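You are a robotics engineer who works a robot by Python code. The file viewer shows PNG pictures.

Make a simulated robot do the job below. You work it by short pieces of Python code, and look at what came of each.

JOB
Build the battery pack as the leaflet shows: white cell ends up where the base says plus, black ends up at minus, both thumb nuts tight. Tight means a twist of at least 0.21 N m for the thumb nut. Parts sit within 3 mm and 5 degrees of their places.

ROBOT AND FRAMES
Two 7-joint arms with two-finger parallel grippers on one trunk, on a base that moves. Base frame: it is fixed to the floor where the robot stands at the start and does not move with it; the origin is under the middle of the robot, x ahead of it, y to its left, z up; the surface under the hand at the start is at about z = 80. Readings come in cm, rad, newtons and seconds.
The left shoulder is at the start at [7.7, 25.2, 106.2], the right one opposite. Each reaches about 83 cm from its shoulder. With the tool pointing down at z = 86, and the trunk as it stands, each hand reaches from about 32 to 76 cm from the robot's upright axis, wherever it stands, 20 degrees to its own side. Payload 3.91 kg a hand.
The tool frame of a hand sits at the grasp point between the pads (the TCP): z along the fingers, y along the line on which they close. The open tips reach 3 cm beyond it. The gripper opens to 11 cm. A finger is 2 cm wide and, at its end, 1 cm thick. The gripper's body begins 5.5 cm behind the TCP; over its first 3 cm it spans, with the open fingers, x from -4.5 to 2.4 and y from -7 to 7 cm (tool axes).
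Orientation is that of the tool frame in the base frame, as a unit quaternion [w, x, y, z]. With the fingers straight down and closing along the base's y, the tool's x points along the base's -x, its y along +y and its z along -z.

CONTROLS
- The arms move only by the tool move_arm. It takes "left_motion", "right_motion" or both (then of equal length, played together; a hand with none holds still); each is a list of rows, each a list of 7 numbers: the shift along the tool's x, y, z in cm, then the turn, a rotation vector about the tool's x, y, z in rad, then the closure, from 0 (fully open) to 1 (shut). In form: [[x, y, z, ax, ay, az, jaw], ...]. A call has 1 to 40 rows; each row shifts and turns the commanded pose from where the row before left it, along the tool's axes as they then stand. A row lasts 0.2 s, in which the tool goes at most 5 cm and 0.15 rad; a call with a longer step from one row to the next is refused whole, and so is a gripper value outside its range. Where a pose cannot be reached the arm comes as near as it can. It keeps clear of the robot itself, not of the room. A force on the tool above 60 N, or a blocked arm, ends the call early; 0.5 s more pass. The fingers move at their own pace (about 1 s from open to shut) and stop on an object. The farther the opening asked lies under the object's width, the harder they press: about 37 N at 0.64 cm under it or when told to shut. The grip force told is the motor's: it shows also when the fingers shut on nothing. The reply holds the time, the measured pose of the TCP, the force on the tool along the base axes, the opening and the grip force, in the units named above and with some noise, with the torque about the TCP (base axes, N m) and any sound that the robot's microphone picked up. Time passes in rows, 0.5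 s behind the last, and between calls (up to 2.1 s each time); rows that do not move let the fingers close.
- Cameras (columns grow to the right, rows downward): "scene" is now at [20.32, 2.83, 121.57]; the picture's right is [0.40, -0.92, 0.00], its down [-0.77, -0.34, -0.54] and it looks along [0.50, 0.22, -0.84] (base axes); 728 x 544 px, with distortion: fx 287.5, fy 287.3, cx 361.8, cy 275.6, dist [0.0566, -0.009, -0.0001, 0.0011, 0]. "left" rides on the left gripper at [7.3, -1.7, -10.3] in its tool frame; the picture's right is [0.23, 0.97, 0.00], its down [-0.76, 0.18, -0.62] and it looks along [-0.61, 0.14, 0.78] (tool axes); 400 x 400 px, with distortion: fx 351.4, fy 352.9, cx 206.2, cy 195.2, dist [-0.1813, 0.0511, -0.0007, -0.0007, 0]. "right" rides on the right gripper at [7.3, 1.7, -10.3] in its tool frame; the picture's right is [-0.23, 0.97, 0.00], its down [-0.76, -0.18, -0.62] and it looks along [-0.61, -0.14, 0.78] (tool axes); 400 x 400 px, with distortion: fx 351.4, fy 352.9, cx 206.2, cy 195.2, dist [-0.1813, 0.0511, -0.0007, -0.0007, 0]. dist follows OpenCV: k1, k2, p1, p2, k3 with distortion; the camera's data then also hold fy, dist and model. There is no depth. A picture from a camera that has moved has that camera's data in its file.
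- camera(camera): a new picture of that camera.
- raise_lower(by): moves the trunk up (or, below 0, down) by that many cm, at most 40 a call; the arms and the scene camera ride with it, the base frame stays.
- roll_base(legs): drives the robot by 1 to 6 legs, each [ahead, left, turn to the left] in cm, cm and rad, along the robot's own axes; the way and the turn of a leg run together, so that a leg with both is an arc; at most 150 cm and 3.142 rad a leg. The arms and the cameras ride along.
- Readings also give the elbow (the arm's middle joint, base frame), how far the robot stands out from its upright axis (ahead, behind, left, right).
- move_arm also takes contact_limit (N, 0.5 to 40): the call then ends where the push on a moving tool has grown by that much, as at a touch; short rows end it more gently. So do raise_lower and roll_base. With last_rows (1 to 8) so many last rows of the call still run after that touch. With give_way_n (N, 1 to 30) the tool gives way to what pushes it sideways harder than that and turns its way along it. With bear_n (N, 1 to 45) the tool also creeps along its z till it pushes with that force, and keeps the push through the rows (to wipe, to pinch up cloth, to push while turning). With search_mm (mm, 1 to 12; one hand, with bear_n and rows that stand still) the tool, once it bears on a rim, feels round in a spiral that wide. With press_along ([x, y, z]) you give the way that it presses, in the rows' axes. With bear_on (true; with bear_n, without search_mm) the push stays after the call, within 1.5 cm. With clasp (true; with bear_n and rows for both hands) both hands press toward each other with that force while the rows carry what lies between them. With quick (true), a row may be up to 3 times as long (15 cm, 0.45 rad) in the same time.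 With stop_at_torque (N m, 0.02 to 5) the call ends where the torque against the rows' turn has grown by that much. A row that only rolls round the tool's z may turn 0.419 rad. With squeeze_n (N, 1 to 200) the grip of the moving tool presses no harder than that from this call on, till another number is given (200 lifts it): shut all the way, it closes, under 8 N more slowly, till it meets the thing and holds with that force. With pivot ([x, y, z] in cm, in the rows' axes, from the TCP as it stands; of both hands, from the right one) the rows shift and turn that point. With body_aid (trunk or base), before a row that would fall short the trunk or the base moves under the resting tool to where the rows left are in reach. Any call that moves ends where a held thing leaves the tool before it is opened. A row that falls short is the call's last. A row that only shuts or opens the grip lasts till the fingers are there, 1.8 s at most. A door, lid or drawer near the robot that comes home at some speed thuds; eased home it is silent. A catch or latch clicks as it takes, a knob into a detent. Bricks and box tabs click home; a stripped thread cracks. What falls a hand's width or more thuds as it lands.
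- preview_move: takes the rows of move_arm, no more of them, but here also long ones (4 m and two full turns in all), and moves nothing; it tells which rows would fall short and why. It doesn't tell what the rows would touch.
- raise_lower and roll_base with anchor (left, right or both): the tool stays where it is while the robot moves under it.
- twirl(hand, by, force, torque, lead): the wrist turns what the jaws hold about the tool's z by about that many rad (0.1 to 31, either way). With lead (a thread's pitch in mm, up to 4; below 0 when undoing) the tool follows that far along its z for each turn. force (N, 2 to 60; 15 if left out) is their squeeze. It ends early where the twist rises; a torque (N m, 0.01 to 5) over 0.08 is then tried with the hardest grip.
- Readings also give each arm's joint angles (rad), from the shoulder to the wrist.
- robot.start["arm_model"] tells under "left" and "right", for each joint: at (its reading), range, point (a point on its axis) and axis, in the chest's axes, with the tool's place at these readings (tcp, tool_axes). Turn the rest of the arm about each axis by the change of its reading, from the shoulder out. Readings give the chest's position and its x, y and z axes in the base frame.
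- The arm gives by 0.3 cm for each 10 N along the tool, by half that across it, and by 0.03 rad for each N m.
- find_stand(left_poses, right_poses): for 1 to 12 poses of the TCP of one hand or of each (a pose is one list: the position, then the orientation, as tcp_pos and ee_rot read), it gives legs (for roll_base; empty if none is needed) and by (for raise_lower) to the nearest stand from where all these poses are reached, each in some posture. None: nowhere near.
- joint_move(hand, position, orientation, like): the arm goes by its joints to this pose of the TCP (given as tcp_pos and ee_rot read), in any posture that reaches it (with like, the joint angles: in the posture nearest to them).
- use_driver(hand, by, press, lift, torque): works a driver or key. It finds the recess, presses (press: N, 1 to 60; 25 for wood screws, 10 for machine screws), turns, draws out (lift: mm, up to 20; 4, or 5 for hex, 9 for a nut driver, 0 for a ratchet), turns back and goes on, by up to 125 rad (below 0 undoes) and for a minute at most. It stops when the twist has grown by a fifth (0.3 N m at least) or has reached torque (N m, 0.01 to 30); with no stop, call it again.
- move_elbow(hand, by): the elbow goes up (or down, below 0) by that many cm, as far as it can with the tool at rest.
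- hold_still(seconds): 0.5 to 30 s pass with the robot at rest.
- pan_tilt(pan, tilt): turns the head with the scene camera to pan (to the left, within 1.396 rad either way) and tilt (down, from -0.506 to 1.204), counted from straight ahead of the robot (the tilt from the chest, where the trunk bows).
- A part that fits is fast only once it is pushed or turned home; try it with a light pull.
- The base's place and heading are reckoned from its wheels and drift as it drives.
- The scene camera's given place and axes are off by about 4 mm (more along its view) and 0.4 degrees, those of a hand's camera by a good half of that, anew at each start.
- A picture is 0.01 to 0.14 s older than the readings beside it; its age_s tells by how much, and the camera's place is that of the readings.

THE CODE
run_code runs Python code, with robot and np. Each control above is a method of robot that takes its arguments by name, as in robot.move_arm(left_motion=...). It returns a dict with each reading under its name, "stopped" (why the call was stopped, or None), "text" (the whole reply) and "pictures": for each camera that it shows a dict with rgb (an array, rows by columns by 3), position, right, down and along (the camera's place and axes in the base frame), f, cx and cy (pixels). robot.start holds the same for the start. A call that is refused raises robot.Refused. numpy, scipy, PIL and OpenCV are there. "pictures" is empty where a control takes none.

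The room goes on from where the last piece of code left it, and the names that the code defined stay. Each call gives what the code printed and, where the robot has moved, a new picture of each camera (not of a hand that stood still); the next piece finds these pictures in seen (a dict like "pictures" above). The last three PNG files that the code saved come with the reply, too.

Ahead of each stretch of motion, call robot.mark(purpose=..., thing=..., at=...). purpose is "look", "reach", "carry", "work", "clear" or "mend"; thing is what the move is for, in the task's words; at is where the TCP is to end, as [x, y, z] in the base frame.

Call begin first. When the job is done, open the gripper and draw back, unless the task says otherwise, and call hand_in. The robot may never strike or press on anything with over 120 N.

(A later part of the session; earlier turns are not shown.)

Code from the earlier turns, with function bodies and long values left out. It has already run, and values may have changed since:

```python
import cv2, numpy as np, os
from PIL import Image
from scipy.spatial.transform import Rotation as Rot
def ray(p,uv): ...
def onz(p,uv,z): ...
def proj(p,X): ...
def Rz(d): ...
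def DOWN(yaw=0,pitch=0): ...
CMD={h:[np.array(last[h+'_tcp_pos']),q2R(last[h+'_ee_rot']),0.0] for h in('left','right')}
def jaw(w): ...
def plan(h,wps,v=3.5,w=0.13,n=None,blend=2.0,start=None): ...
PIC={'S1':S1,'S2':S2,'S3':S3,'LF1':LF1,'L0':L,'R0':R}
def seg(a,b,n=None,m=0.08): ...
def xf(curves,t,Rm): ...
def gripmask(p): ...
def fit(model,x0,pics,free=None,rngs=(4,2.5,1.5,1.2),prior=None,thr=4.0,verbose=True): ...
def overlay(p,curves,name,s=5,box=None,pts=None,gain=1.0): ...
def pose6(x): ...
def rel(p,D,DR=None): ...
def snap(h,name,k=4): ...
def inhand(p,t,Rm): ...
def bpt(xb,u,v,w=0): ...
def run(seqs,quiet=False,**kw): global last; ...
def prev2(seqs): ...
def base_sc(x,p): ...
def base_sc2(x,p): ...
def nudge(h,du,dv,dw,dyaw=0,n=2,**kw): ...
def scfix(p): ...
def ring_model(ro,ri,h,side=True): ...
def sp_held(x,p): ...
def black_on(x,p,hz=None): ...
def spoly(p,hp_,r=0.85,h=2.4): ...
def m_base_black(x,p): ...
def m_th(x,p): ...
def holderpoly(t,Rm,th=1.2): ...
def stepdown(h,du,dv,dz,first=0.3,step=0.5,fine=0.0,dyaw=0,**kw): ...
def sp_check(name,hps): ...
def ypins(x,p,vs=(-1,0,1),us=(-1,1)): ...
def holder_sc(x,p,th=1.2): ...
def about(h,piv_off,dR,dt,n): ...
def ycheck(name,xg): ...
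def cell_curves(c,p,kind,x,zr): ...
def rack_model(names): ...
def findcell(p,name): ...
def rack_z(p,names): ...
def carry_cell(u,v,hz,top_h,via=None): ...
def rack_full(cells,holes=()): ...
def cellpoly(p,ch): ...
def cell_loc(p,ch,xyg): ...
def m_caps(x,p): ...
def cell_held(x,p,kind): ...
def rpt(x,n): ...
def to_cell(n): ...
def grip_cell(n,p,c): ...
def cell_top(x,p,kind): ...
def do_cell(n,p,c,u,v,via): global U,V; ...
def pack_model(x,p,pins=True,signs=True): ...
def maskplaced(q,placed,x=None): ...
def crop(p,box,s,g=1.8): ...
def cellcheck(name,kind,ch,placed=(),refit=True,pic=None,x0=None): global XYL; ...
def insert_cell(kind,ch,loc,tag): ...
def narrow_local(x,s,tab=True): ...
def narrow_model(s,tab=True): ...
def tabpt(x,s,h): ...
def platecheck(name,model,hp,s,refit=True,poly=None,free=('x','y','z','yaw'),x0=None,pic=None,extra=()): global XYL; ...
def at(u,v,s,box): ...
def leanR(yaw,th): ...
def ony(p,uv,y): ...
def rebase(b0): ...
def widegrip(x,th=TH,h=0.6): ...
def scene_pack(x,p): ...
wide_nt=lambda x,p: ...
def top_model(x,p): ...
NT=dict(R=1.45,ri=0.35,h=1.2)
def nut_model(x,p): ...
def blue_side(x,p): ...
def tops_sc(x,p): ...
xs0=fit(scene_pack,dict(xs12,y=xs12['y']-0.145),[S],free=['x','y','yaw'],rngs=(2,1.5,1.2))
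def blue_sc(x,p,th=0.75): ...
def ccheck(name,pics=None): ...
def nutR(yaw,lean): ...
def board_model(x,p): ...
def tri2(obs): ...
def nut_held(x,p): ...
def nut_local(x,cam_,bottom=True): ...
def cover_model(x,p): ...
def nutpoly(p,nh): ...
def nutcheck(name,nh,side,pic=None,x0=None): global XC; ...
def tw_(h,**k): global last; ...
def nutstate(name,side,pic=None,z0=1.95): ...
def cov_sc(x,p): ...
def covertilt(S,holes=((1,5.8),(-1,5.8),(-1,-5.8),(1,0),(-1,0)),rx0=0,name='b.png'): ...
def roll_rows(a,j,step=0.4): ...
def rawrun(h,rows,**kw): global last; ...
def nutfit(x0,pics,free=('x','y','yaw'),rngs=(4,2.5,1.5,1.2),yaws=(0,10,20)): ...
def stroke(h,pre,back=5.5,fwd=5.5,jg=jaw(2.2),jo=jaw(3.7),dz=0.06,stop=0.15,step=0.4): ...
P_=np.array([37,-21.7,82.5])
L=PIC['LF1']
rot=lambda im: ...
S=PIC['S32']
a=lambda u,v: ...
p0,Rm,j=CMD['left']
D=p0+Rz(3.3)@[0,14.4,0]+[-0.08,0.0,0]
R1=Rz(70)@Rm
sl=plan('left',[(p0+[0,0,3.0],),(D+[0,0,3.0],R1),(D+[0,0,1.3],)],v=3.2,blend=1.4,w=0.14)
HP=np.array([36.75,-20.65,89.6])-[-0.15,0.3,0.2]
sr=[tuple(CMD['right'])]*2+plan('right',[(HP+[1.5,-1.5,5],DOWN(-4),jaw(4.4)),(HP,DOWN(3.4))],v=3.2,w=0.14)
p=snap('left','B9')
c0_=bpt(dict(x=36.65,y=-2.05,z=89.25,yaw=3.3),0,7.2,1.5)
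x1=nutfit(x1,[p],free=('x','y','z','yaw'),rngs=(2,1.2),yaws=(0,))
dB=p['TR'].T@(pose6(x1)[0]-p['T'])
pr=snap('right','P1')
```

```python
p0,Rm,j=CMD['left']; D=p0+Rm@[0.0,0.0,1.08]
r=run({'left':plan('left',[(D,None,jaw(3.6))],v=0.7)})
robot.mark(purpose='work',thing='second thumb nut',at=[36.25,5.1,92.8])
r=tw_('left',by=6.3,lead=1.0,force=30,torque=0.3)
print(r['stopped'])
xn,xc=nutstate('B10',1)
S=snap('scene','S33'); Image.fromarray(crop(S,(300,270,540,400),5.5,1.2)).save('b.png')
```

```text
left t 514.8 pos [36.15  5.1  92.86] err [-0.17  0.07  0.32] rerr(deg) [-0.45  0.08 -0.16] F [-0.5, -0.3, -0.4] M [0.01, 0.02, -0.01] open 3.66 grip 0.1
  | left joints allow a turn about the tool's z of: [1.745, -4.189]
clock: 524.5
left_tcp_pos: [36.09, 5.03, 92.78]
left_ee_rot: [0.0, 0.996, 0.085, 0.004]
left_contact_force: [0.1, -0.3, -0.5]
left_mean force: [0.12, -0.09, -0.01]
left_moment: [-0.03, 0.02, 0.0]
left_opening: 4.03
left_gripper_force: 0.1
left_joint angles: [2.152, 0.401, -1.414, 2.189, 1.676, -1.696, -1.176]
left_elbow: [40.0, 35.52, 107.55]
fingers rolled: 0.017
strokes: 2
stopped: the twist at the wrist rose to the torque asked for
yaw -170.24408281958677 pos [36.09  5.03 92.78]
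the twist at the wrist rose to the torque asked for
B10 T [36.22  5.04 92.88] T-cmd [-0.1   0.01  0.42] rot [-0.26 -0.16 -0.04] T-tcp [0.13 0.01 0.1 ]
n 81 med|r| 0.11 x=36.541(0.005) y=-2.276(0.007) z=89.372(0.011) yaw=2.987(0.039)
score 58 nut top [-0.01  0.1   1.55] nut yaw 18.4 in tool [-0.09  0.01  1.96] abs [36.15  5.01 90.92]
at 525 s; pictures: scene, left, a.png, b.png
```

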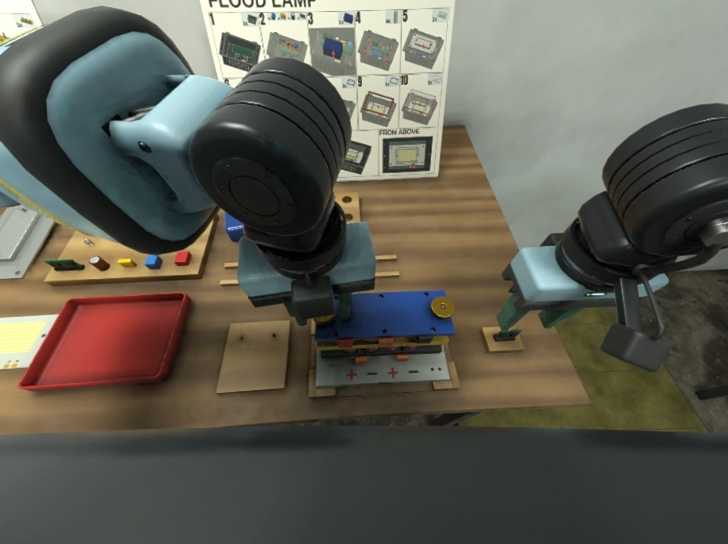

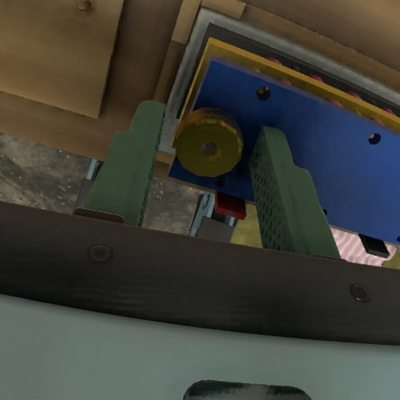

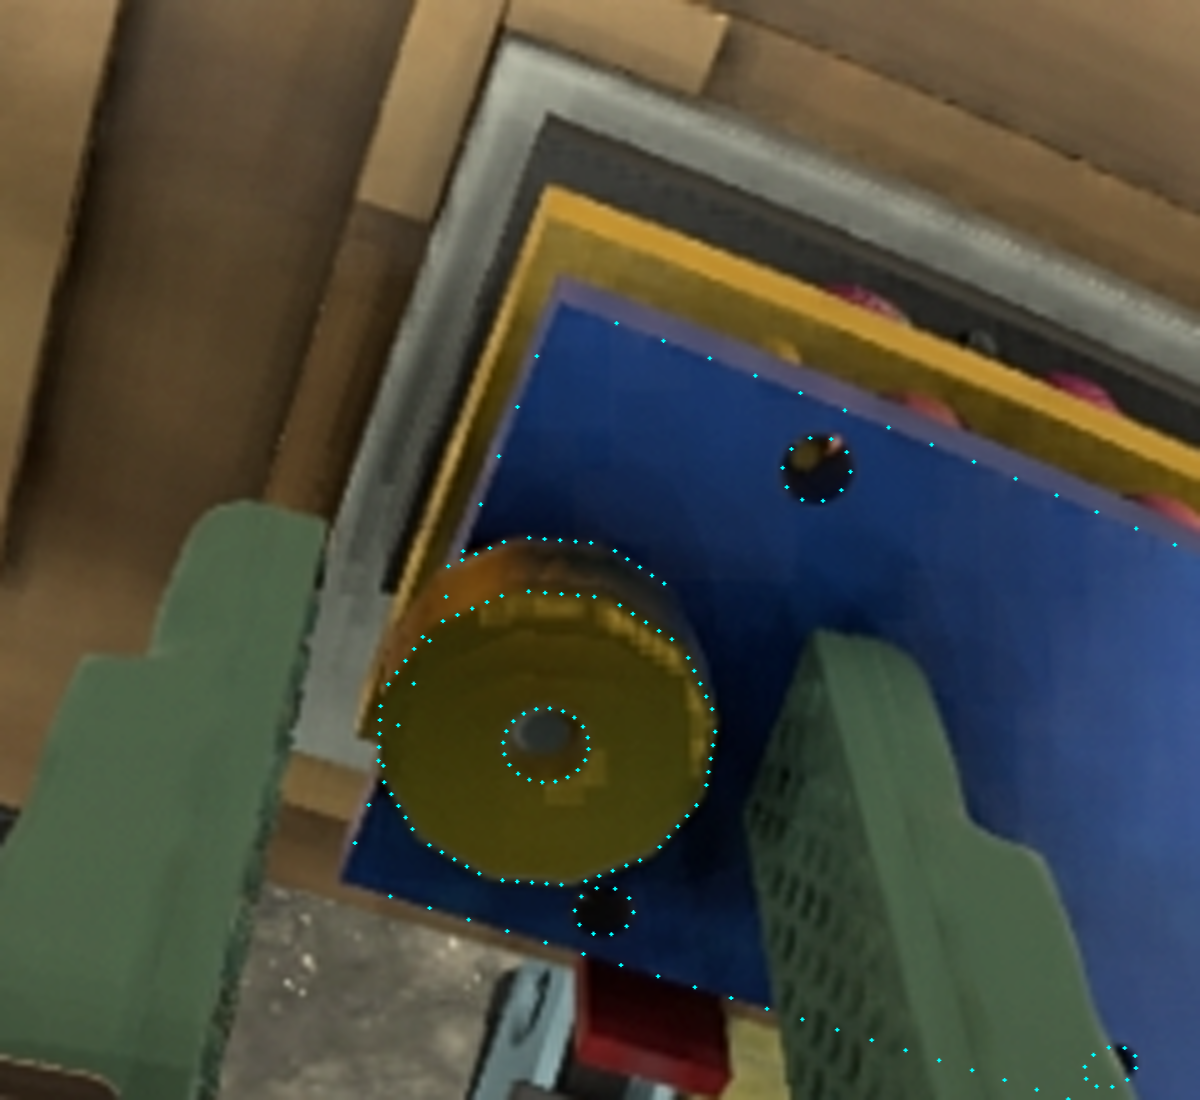

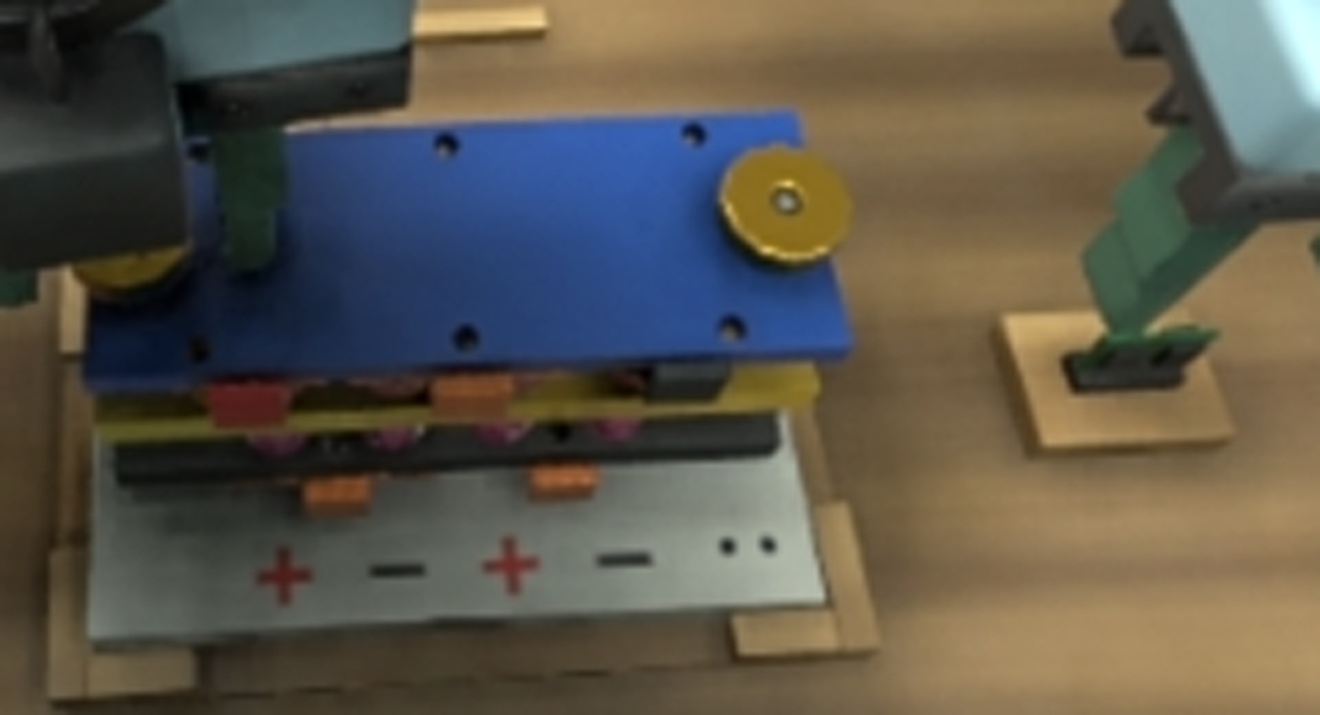

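```python
PB=dict(L=2.8,Df=1.1,hf=0.45,W=2.8,tb=0.2,Ht=2.6,ba=3.6,bb=5.0,bh=0.9)
def pcb_local(x,block=False,chips=False):
    x=dict(PB,**{k:v for k,v in x.items() if k in PB}); L,Df,hf,W,tb,Ht=x['L']/2,x['Df']/2,x['hf'],x['W']/2,x['tb']/2,x['Ht']
    o=[seg((-Df,-L,0),(-Df,L,0),16),seg((-Df,-L,hf),(-Df,L,hf),12)]
    for s in(-1,1):
        o+=[seg((-Df,s*L,0),(-Df,s*L,hf),2,0.3),seg((-Df,s*L,hf),(-tb,s*L,hf),4,0.2),seg((-tb,s*W,hf),(-tb,s*W,Ht),10),seg((-tb,s*W,Ht),(tb,s*W,Ht),2,0.35)]
    o+=[seg((-tb,-W,Ht),(-tb,W,Ht),14),seg((tb,-0.22,Ht),(tb,0.22,Ht),3)]
    if block:
        a,b=x['ba']/2,x['bb']/2
        o+=[seg((-a,-b,0),(-a,b,0),16),seg((a,-b,0),(a,b,0),16),seg((-a,b,0),(a,b,0),12),seg((-a,-b,0),(a,-b,0),12),seg((-a,-b,-x['bh']),(-a,b,-x['bh']),12)]
    return o
pcb_model=lambda x,p:xf(pcb_local(x,x.get('block',False)),*pose6(x))
def nomask(p):
    q=dict(p); m=np.zeros((400,400),bool); yy,xx=np.mgrid[:400,:400]; m[yy>272-xx*0.165]=1; q['mask']=m; return q
pr=snap('right','P2'); q=nomask(pr); q['mask']=q['mask']|(gripmask(pr)&((np.mgrid[:400,:400][1]>246)|(np.mgrid[:400,:400][1]<170)))
a=lambda u,v:np.array([130+u/8-0.5,30+v/8-0.5]); p1=PIC['P1']
print([onz(p1,a(*uv),80.75) for uv in((247,322),(950,167),(1028,632),(380,768),(443,466),(822,382))])
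xP=fit(pcb_model,dict(PB,x=36.8,y=-20.65,z=80.75,yaw=3.4,block=True),[q],free=['x','y','yaw'],rngs=(5,3,2))
xP=fit(pcb_model,xP,[q],free=['x','y','yaw','L','Df','hf','W','Ht','ba','bb','bh'],rngs=(2,1.5,1.2))
overlay(q,pcb_model(xP,q),'a.png',gain=1.4)
```

```text
P2 T [ 36.78 -20.61  89.82] T-cmd [-0.12  0.34  0.42] rot [-0.13 -0.12 -0.32] T-tcp [0.14 0.01 0.2 ]
[array([ 35.24, -22.9 ,  80.75]), array([ 34.97, -17.85,  80.75]), array([ 38.56, -17.64,  80.75]), array([ 38.89, -22.72,  80.75]), array([ 36.55, -21.75,  80.75]), array([ 36.38, -18.93,  80.75])]
n 88 med|r| 1.09 x=36.928(0.005) y=-20.622(0.011) yaw=3.221(0.249)
n 92 med|r| 0.05 x=36.948(0.004) y=-20.779(0.008) yaw=3.190(0.136) L=-0.429(0.031) Df=0.928(0.012) hf=0.000(0.020) W=3.107(0.018) Ht=2.471(0.020) ba=3.635(0.007) bb=4.649(0.032) bh=1.220(0.026)
at 525 s; pictures: a.png
```

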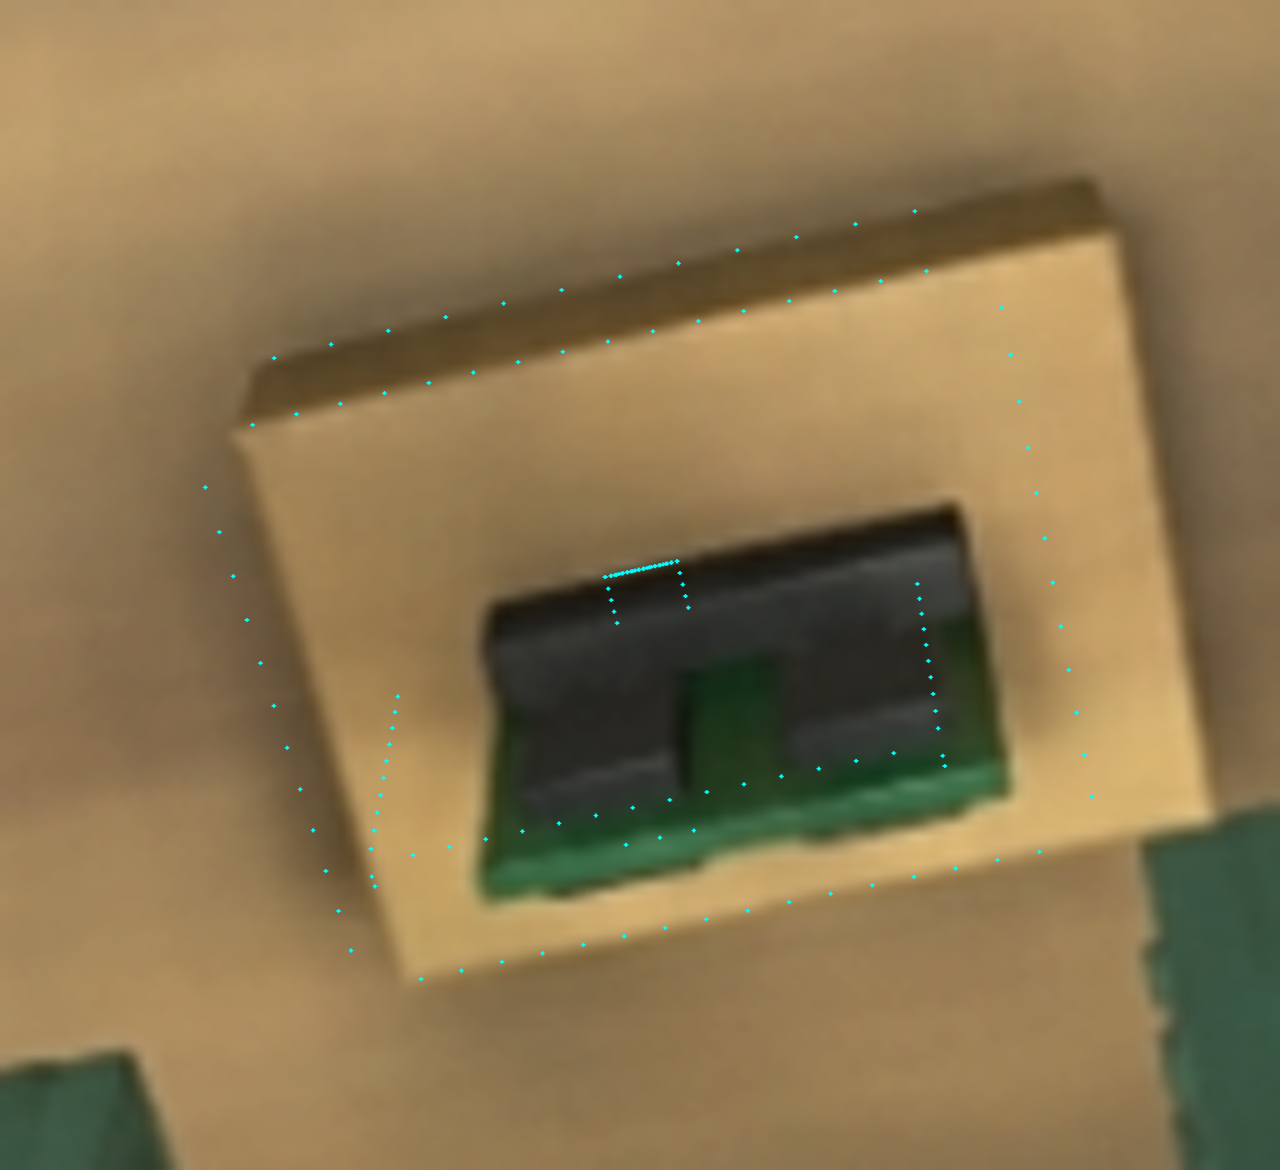

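```python
import inspect
print(list(PIC.keys())[-12:])
Image.fromarray(crop(PIC['P1'],(0,0,400,400),2,1.5)).save('a.png')
Image.fromarray(crop(PIC['P2'],(0,0,400,400),2,1.5)).save('b.png')
Image.fromarray(crop(snap('scene','Sx'),(250,150,728,544),2,1.5)).save('c.png')
```

```text
(p, curves, name, s=5, box=None, pts=None, gain=1.0)
['S30', 'B8', 'S31', 'A10', 'A11', 'A12', 'S32', 'B9', 'P1', 'B10', 'S33', 'P2']
at 525 s; pictures: a.png, b.png, c.png
```

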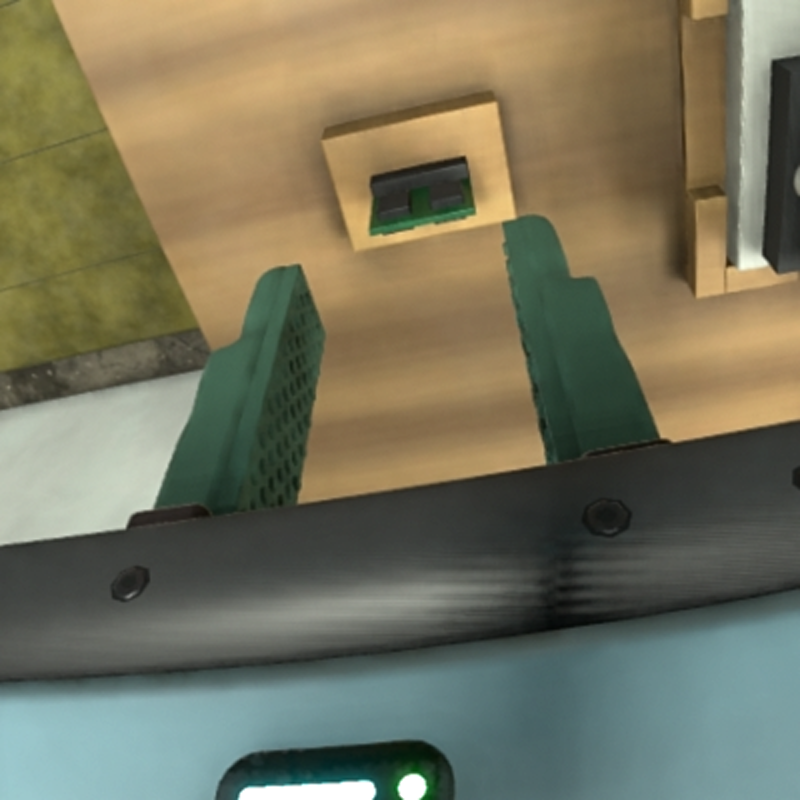

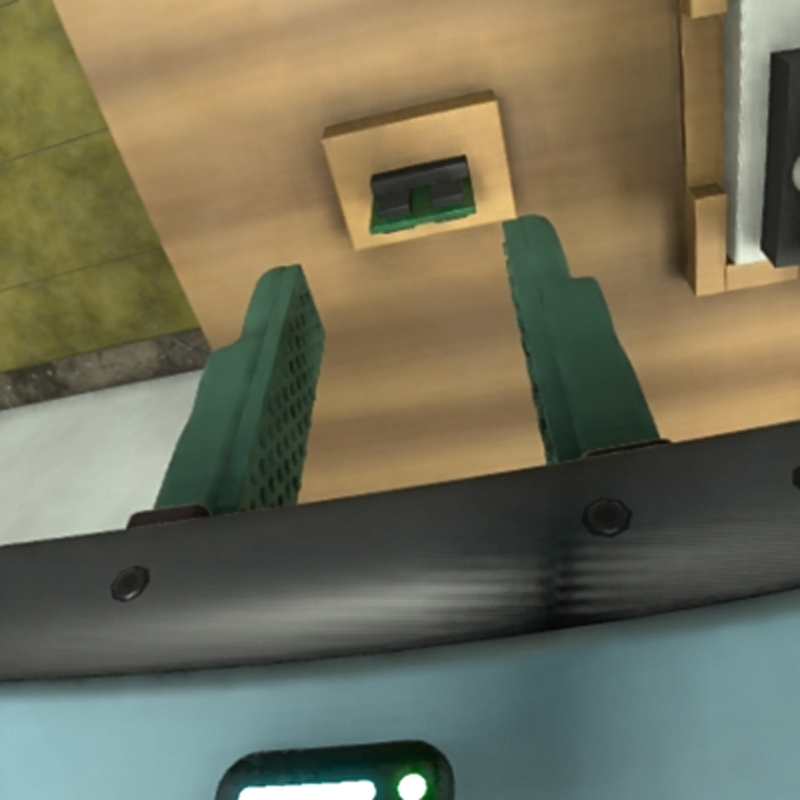

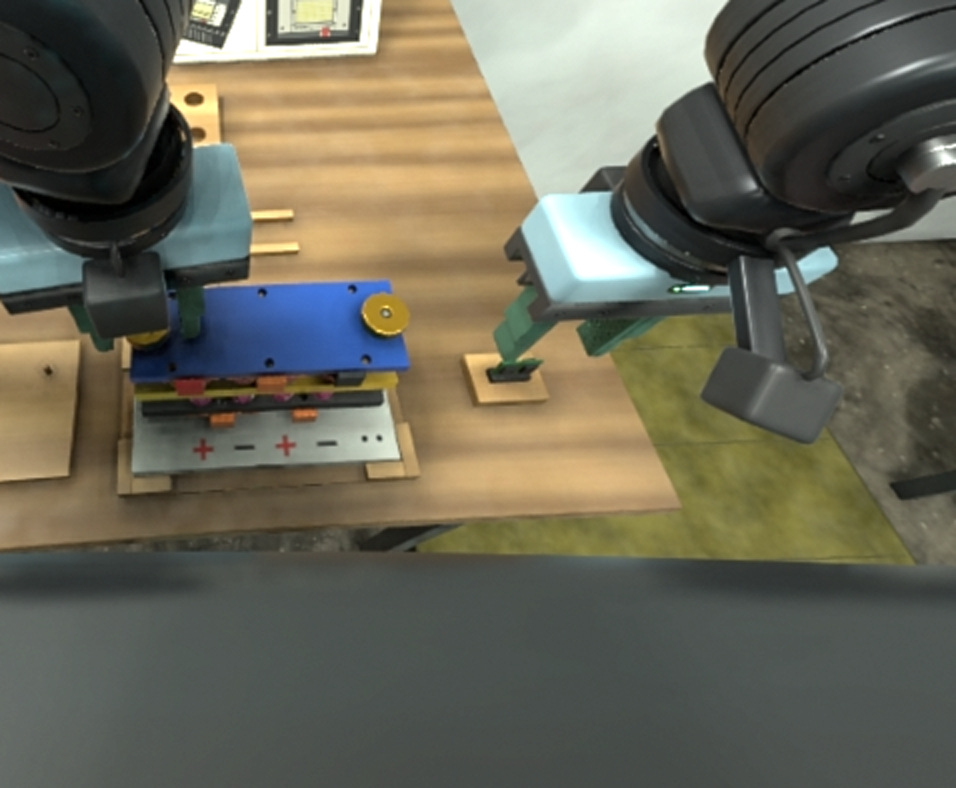

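```python
q=nomask(PIC['P2'])
x0=dict(x=36.93,y=-20.3,z=80.75,yaw=3.2,L=2.8,Df=0.95,hf=0.45,W=2.8,tb=0.2,Ht=2.75,ba=3.63,bb=5.06,bh=0.9,block=True)
xp=fit(pcb_model,x0,[q],free=['x','y','yaw','ba','bb','L','Df','hf','W','Ht'],rngs=(2.5,1.5,1.2),thr=2.5)
overlay(q,pcb_model(xp,q),'a.png',s=9,box=np.array([150,35,270,135]),gain=1.6)
Image.fromarray(crop(q,(150,35,270,135),9,1.9)).save('b.png')
Image.fromarray(crop(PIC['Sx'],(470,305,540,365),14,1.5)).save('c.png')
```

```text
n 137 med|r| 0.08 x=36.922(0.004) y=-20.300(0.003) yaw=3.230(0.120) ba=3.636(0.008) bb=5.056(0.008) L=2.837(0.015) Df=0.926(0.013) hf=0.610(0.021) W=2.818(0.008) Ht=2.847(0.014)
at 525 s; pictures: a.png, b.png, c.png
```

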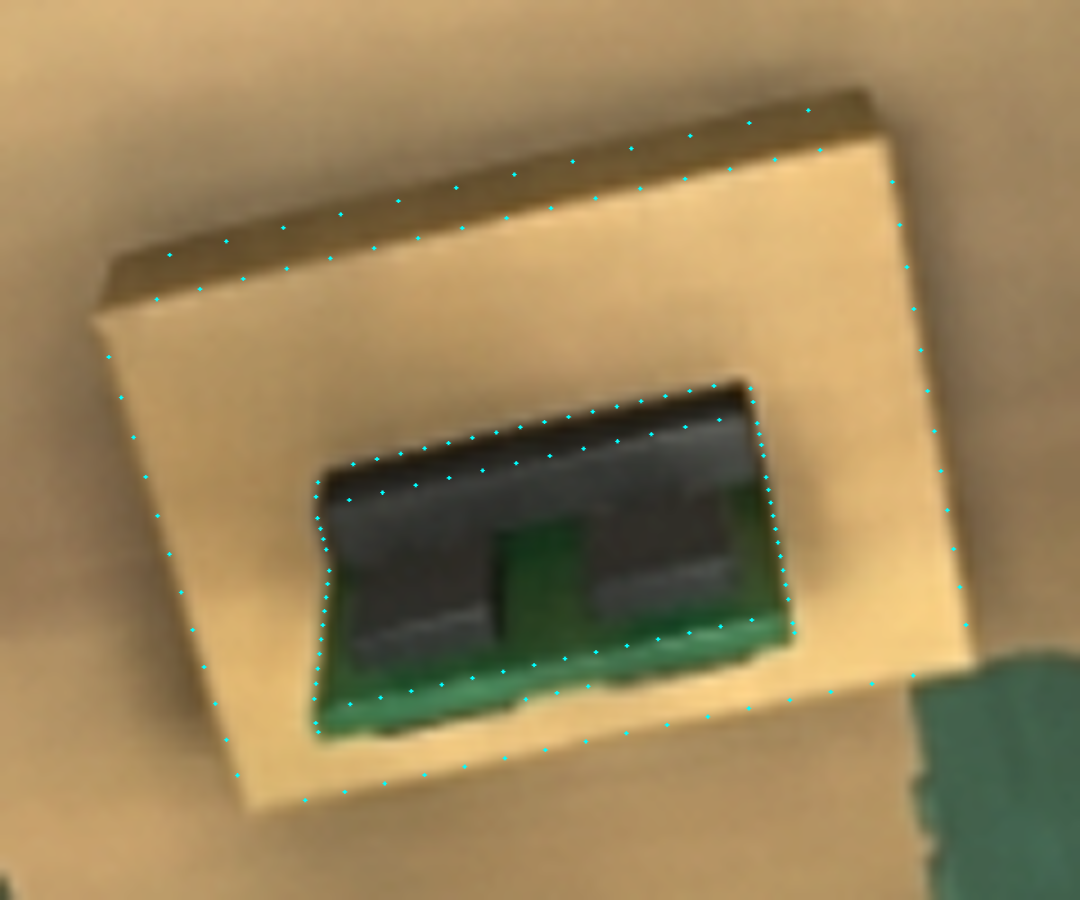

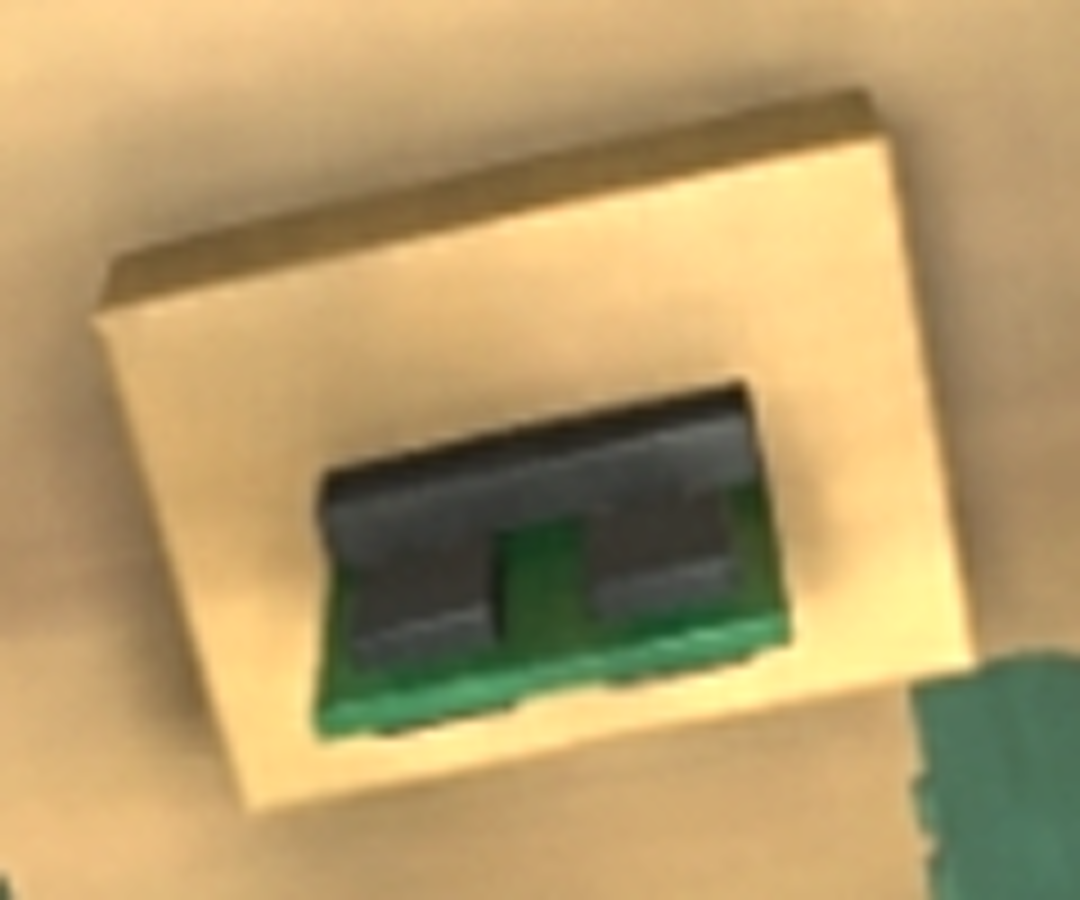

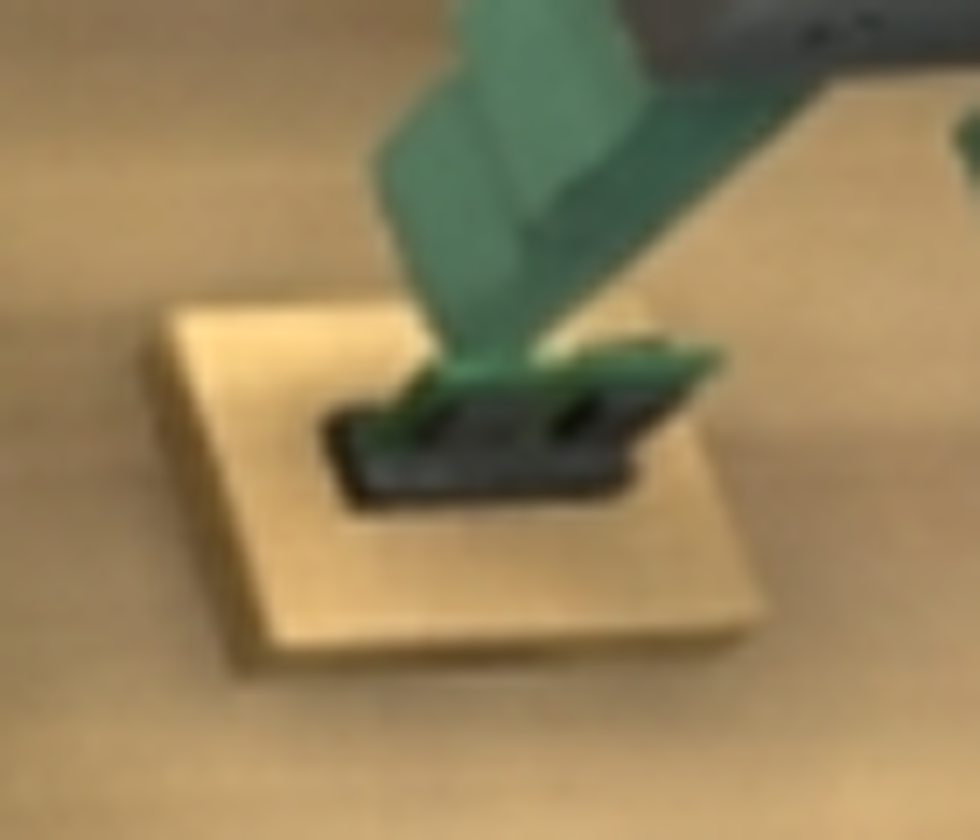

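```python
x0=dict(xp,ba=3.6,bb=5.0,L=2.8,W=2.8,z=80.95,bh=1.2,Ht=2.8,x=36.85)
xp2=fit(pcb_model,x0,[q],free=['x','y','z','yaw','bh','Df','hf','Ht'],rngs=(2.5,1.5,1.2),thr=2.5)
overlay(q,pcb_model(xp2,q),'a.png',s=9,box=np.array([150,35,270,135]),gain=1.6)
ps=PIC['Sx']
print(xs0)
xs=fit(scene_pack,dict(xs0),[ps],free=['x','y','yaw'],rngs=(2.5,1.5,1.2))
xps=fit(lambda x,p:xf(pcb_local(x,True)[-5:],*pose6(x)),dict(xp2),[ps],free=['x','y'],rngs=(4,3,2,1.2))
overlay(ps,pcb_model(xps,ps),'b.png',s=14,box=np.array([470,305,540,365]),gain=1.3)
print(q['position'],q['T'],q['cmd'][0])
```

```text
n 149 med|r| 0.08 x=36.844(0.009) y=-20.289(0.003) z=80.948(0.023) yaw=3.246(0.107) bh=1.212(0.024) Df=0.919(0.012) hf=0.605(0.021) Ht=2.818(0.014)
{'x': 36.755038505966866, 'y': -2.6002063174948415, 'z': 81.66476672694589, 'yaw': 3.425290110029628, 'pit': 2.8, 'us': -5.232789550891475, 'sl': 0.678855095939337, 'sw': 0.15851681960751482, 'uf': -6.4067794713974475, 'ur': 3.5241820236515005, 'pr': 0.22550765524318125, 'pt': 0.20213183649963568, 'ph': 0.6321606267399863, 'vr': 7.208357250503087, 'rr': 0.2930670014424978, 'rh': 8.95, 'uh': -5.0136182266559475, 'vh': -7.320860967218572, 'dh': 1.0092046528964504, 'rho': 0.16834741232085065}
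n 100 med|r| 0.09 x=36.649(0.006) y=-2.657(0.011) yaw=2.835(0.086)
n 62 med|r| 0.05 x=36.739(0.008) y=-20.773(0.011)
[ 29.14 -19.23 100.44] [ 36.78 -20.61  89.82] [ 36.9  -20.95  89.4 ]
at 525 s; pictures: a.png, b.png
```

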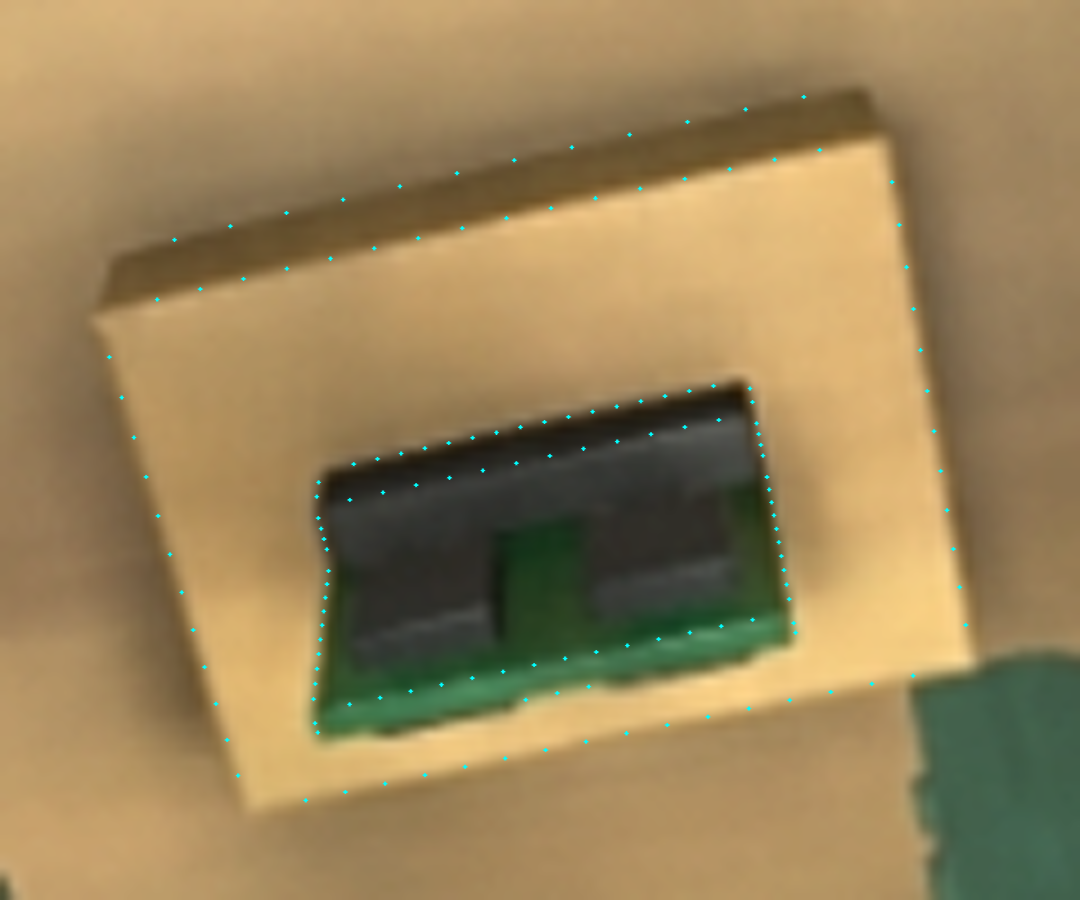

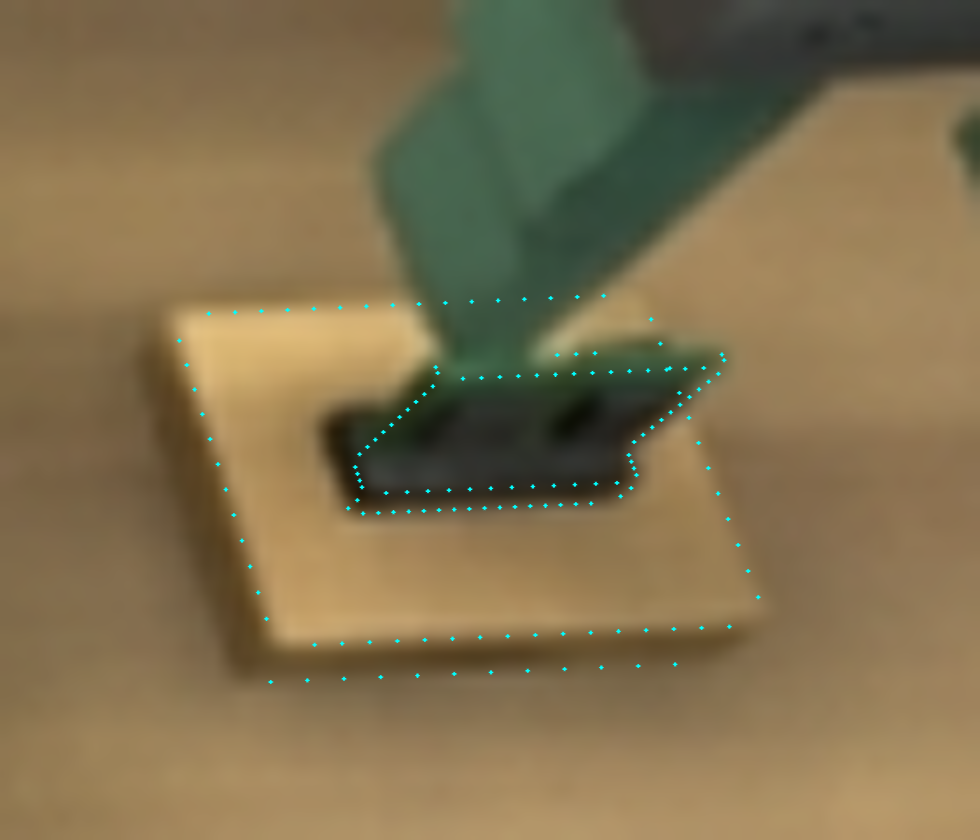

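```python
pL=CMD['left'][0]
sL=plan('left',[(pL+[0,0,4.8],None,None),([42,20,98.5],None,None)],v=3.5,blend=1.5)
prev2({'left':sL})
xpc=xp2
D=np.array([xpc['x'],xpc['y'],xpc['z']+xpc['Ht']+1.7])+Rz(xpc['yaw'])@[-0.3,0,0]
c,Rc=rel(q,D,DOWN(xpc['yaw'])); c=c+[0,0.06,0]
print(D,c,np.degrees(Rot.from_matrix(Rc@CMD['right'][1].T).as_rotvec()))
sR=plan('right',[(c+[0,0,2.0],Rc,jaw(3.9)),(c,Rc,jaw(3.9))],v=1.2,blend=0.8)
prev2({'right':sR})
```

```text
8 every row is in reach
[ 36.54 -20.31  85.47] [ 36.67 -20.58  85.05] [0.13 0.12 0.16]
6 every row is in reach
at 525 s; pictures: scene
```

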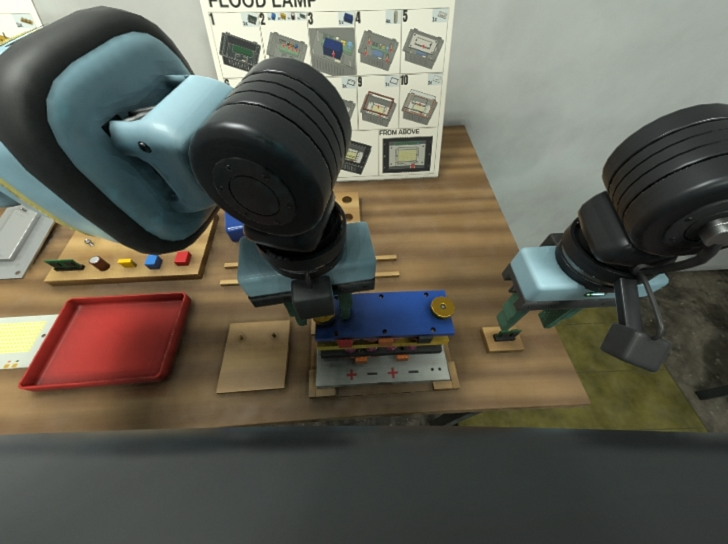

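```python
robot.mark(purpose='clear',thing='thumb nut',at=[42,20,98.5])
run({'left':sL})
robot.mark(purpose='reach',thing='PCB',at=[float(a) for a in c])
run({'right':sR},contact_limit=4)
p=snap('right','P3'); q3=nomask(p)
x3=fit(pcb_model,dict(xpc,block=False),[q3],free=['x','y','yaw'],rngs=(5,3,1.5,1.2),thr=2.5)
overlay(q3,pcb_model(dict(x3,block=True),q3),'a.png',s=5,box=np.array([110,40,330,240]),gain=1.6)
print(inhand(p,*pose6(x3))[0])
```

```text
left t 526.6 pos [41.75 20.11 98.79] err [-0.25  0.11  0.29] rerr(deg) [-0.21 -0.12 -0.16] F [0.1, -1.1, -0.7] M [0.01, -0.02, -0.03] open 4.03 grip 0.1
  | left joints allow a turn about the tool's z of: [1.396, -4.712]
right t 528.8 pos [ 36.52 -20.3   85.23] err [-0.15  0.28  0.18] rerr(deg) [ 0.1  -0.11 -0.01] F [0.1, 0.6, -0.4] M [0.0, 0.0, 0.01] open 3.89 grip 0.0
  | right joints allow a turn about the tool's z of: [4.712, -1.222]
P3 T [ 36.66 -20.19  85.27] T-cmd [-0.01  0.39  0.22] rot [ 0.12 -0.16 -0.05] T-tcp [0.14 0.11 0.04]
n 81 med|r| 0.15 x=36.828(0.003) y=-20.167(0.004) yaw=3.533(0.219)
[-0.17 -0.01  4.32]
at 529 s; pictures: scene, right, left, a.png
```

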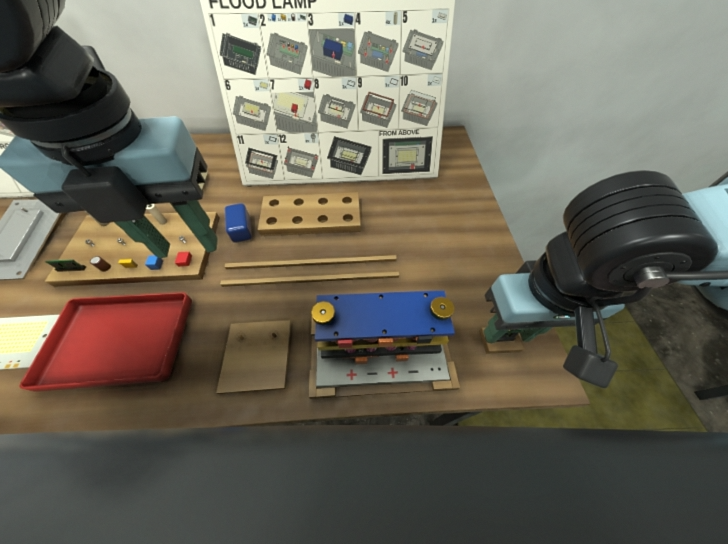

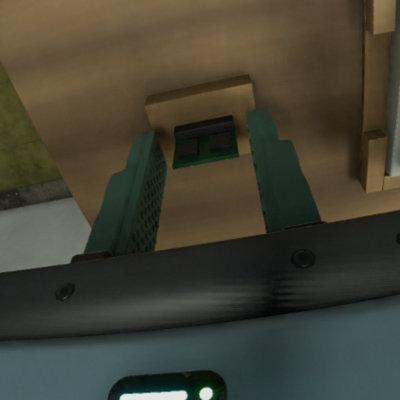

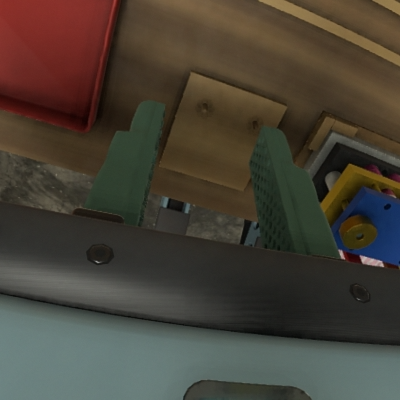

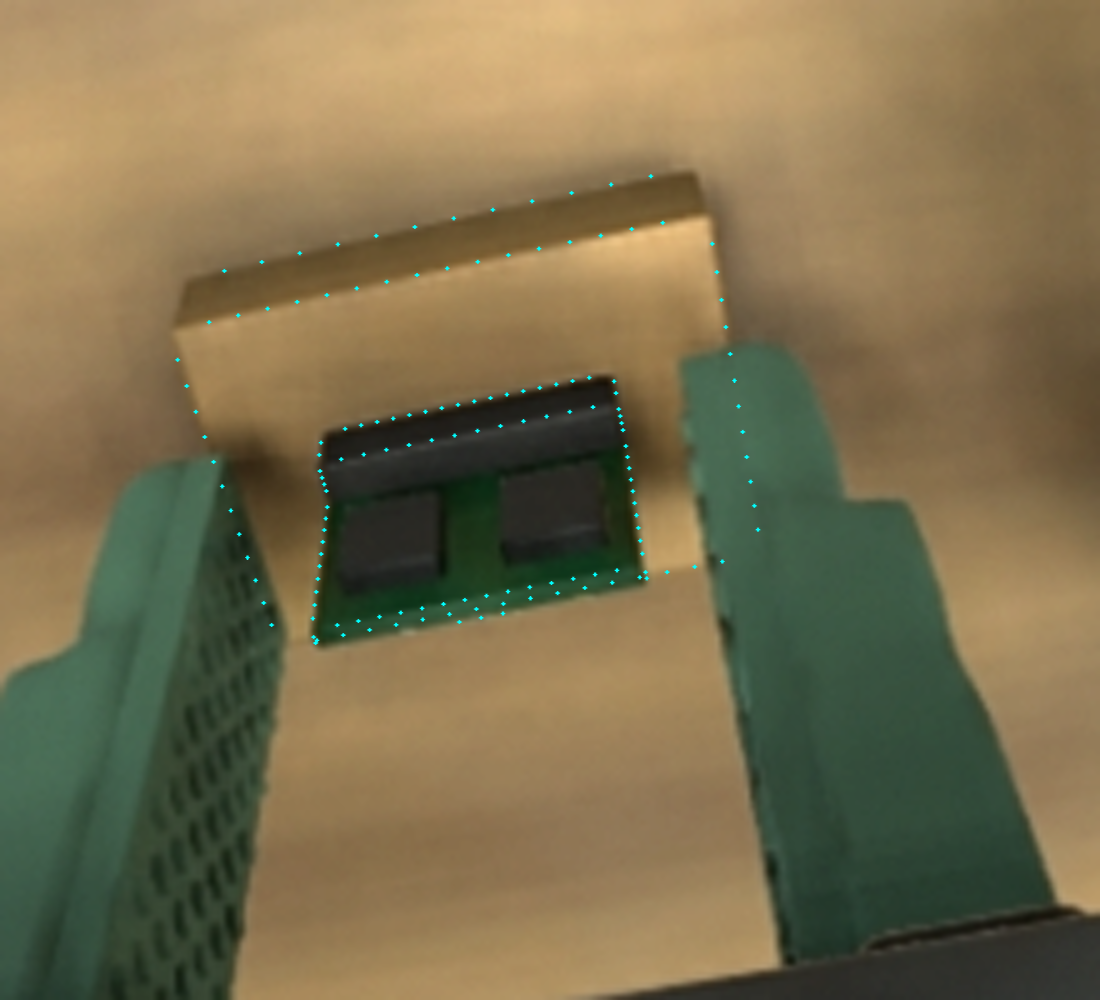

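```python
def pcb_blk(x,p):
    a,b=1.8,2.5
    o=pcb_local(x)+[seg((-a,-b,0),(-a,b,0),16),seg((-a,-b,-1.2),(-a,b,-1.2),12),seg((-a,b,0),(-0.6,b,0),5),seg((-a,-b,0),(-0.6,-b,0),5)]
    return xf(o,*pose6(x))
x3=fit(pcb_blk,dict(x3),[q3],free=['x','y','z','yaw'],rngs=(3,1.5,1.2),thr=2.5)
x3b=fit(pcb_blk,dict(x3),[q3],free=['x','y','z','yaw','Ht','hf','Df'],rngs=(1.5,1.2),thr=2.5)
overlay(q3,pcb_blk(x3b,q3),'a.png',s=7,box=np.array([130,60,280,190]),gain=1.8)
print(inhand(p,*pose6(x3b))[0], p['TR'].T@pose6(x3b)[1])
```

```text
n 119 med|r| 0.10 x=36.858(0.009) y=-20.169(0.003) z=80.890(0.018) yaw=3.243(0.106)
n 119 med|r| 0.08 x=36.874(0.012) y=-20.171(0.003) z=80.842(0.031) yaw=3.201(0.105) Ht=2.843(0.015) hf=0.603(0.013) Df=0.902(0.012)
[-0.22 -0.01  4.43] [[-1.   -0.01 -0.  ]
 [-0.01  1.    0.  ]
 [ 0.    0.   -1.  ]]
at 529 s; pictures: a.png
```

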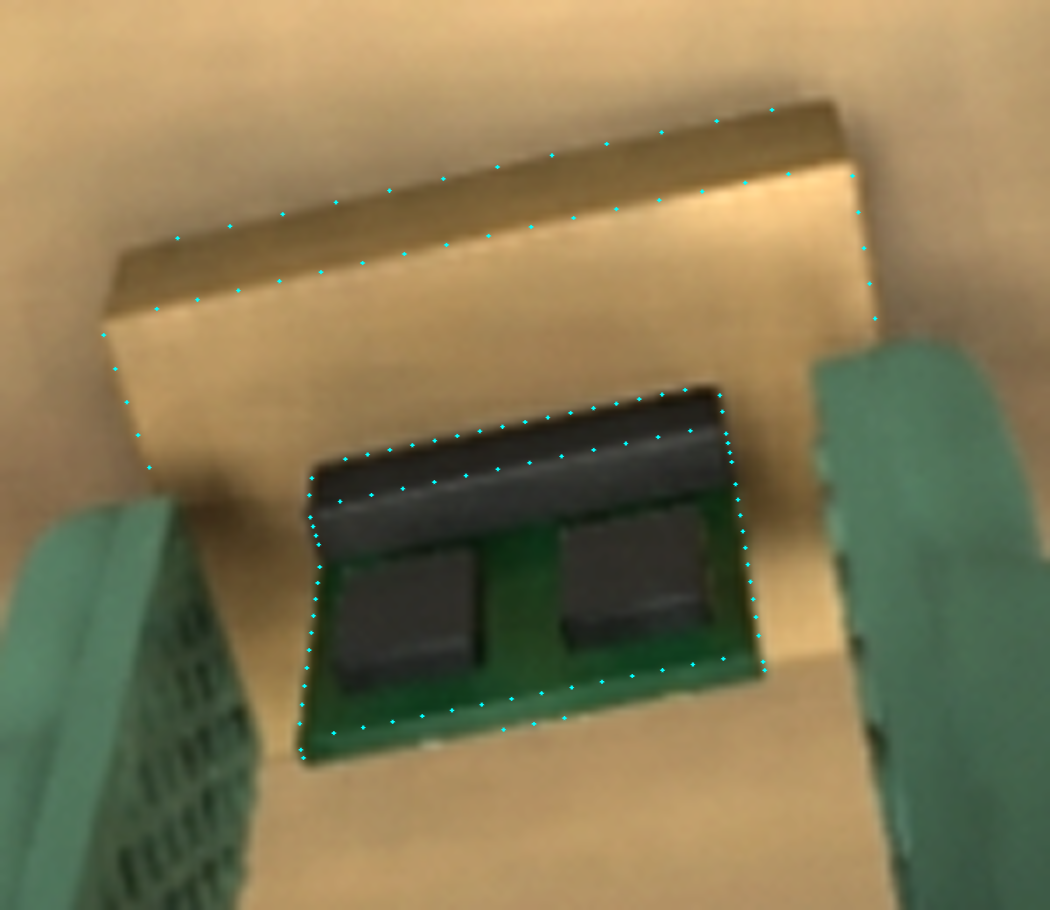

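```python
Image.fromarray(crop(p,(60,90,340,290),4,2.0)).save('a.png')
def ontooly(p,uv,y):
    d=ray(p,uv); d=np.array(d).reshape(-1)[-3:]
    o=p['TR'].T@(p['position']-p['T']); d=p['TR'].T@d
    return o+d*(y-o[1])/d[1]
for uv in [(154,131),(167,166),(164,195),(160,225),(156,249),(147,160),(138,200),(128,250)]:
    print(uv,ontooly(p,np.array(uv,float),-p['open']/2))
```

```text
(154, 131) [ 1.07 -1.94  2.65]
(167, 166) [-0.84 -1.94  2.77]
(164, 195) [-0.99 -1.94  0.82]
(160, 225) [-1.02 -1.94 -0.96]
(156, 249) [-0.96 -1.94 -2.24]
(147, 160) [ 1.07 -1.95  0.4 ]
(138, 200) [ 1.03 -1.94 -1.91]
(128, 250) [ 0.96 -1.94 -4.02]
at 529 s; pictures: a.png
```

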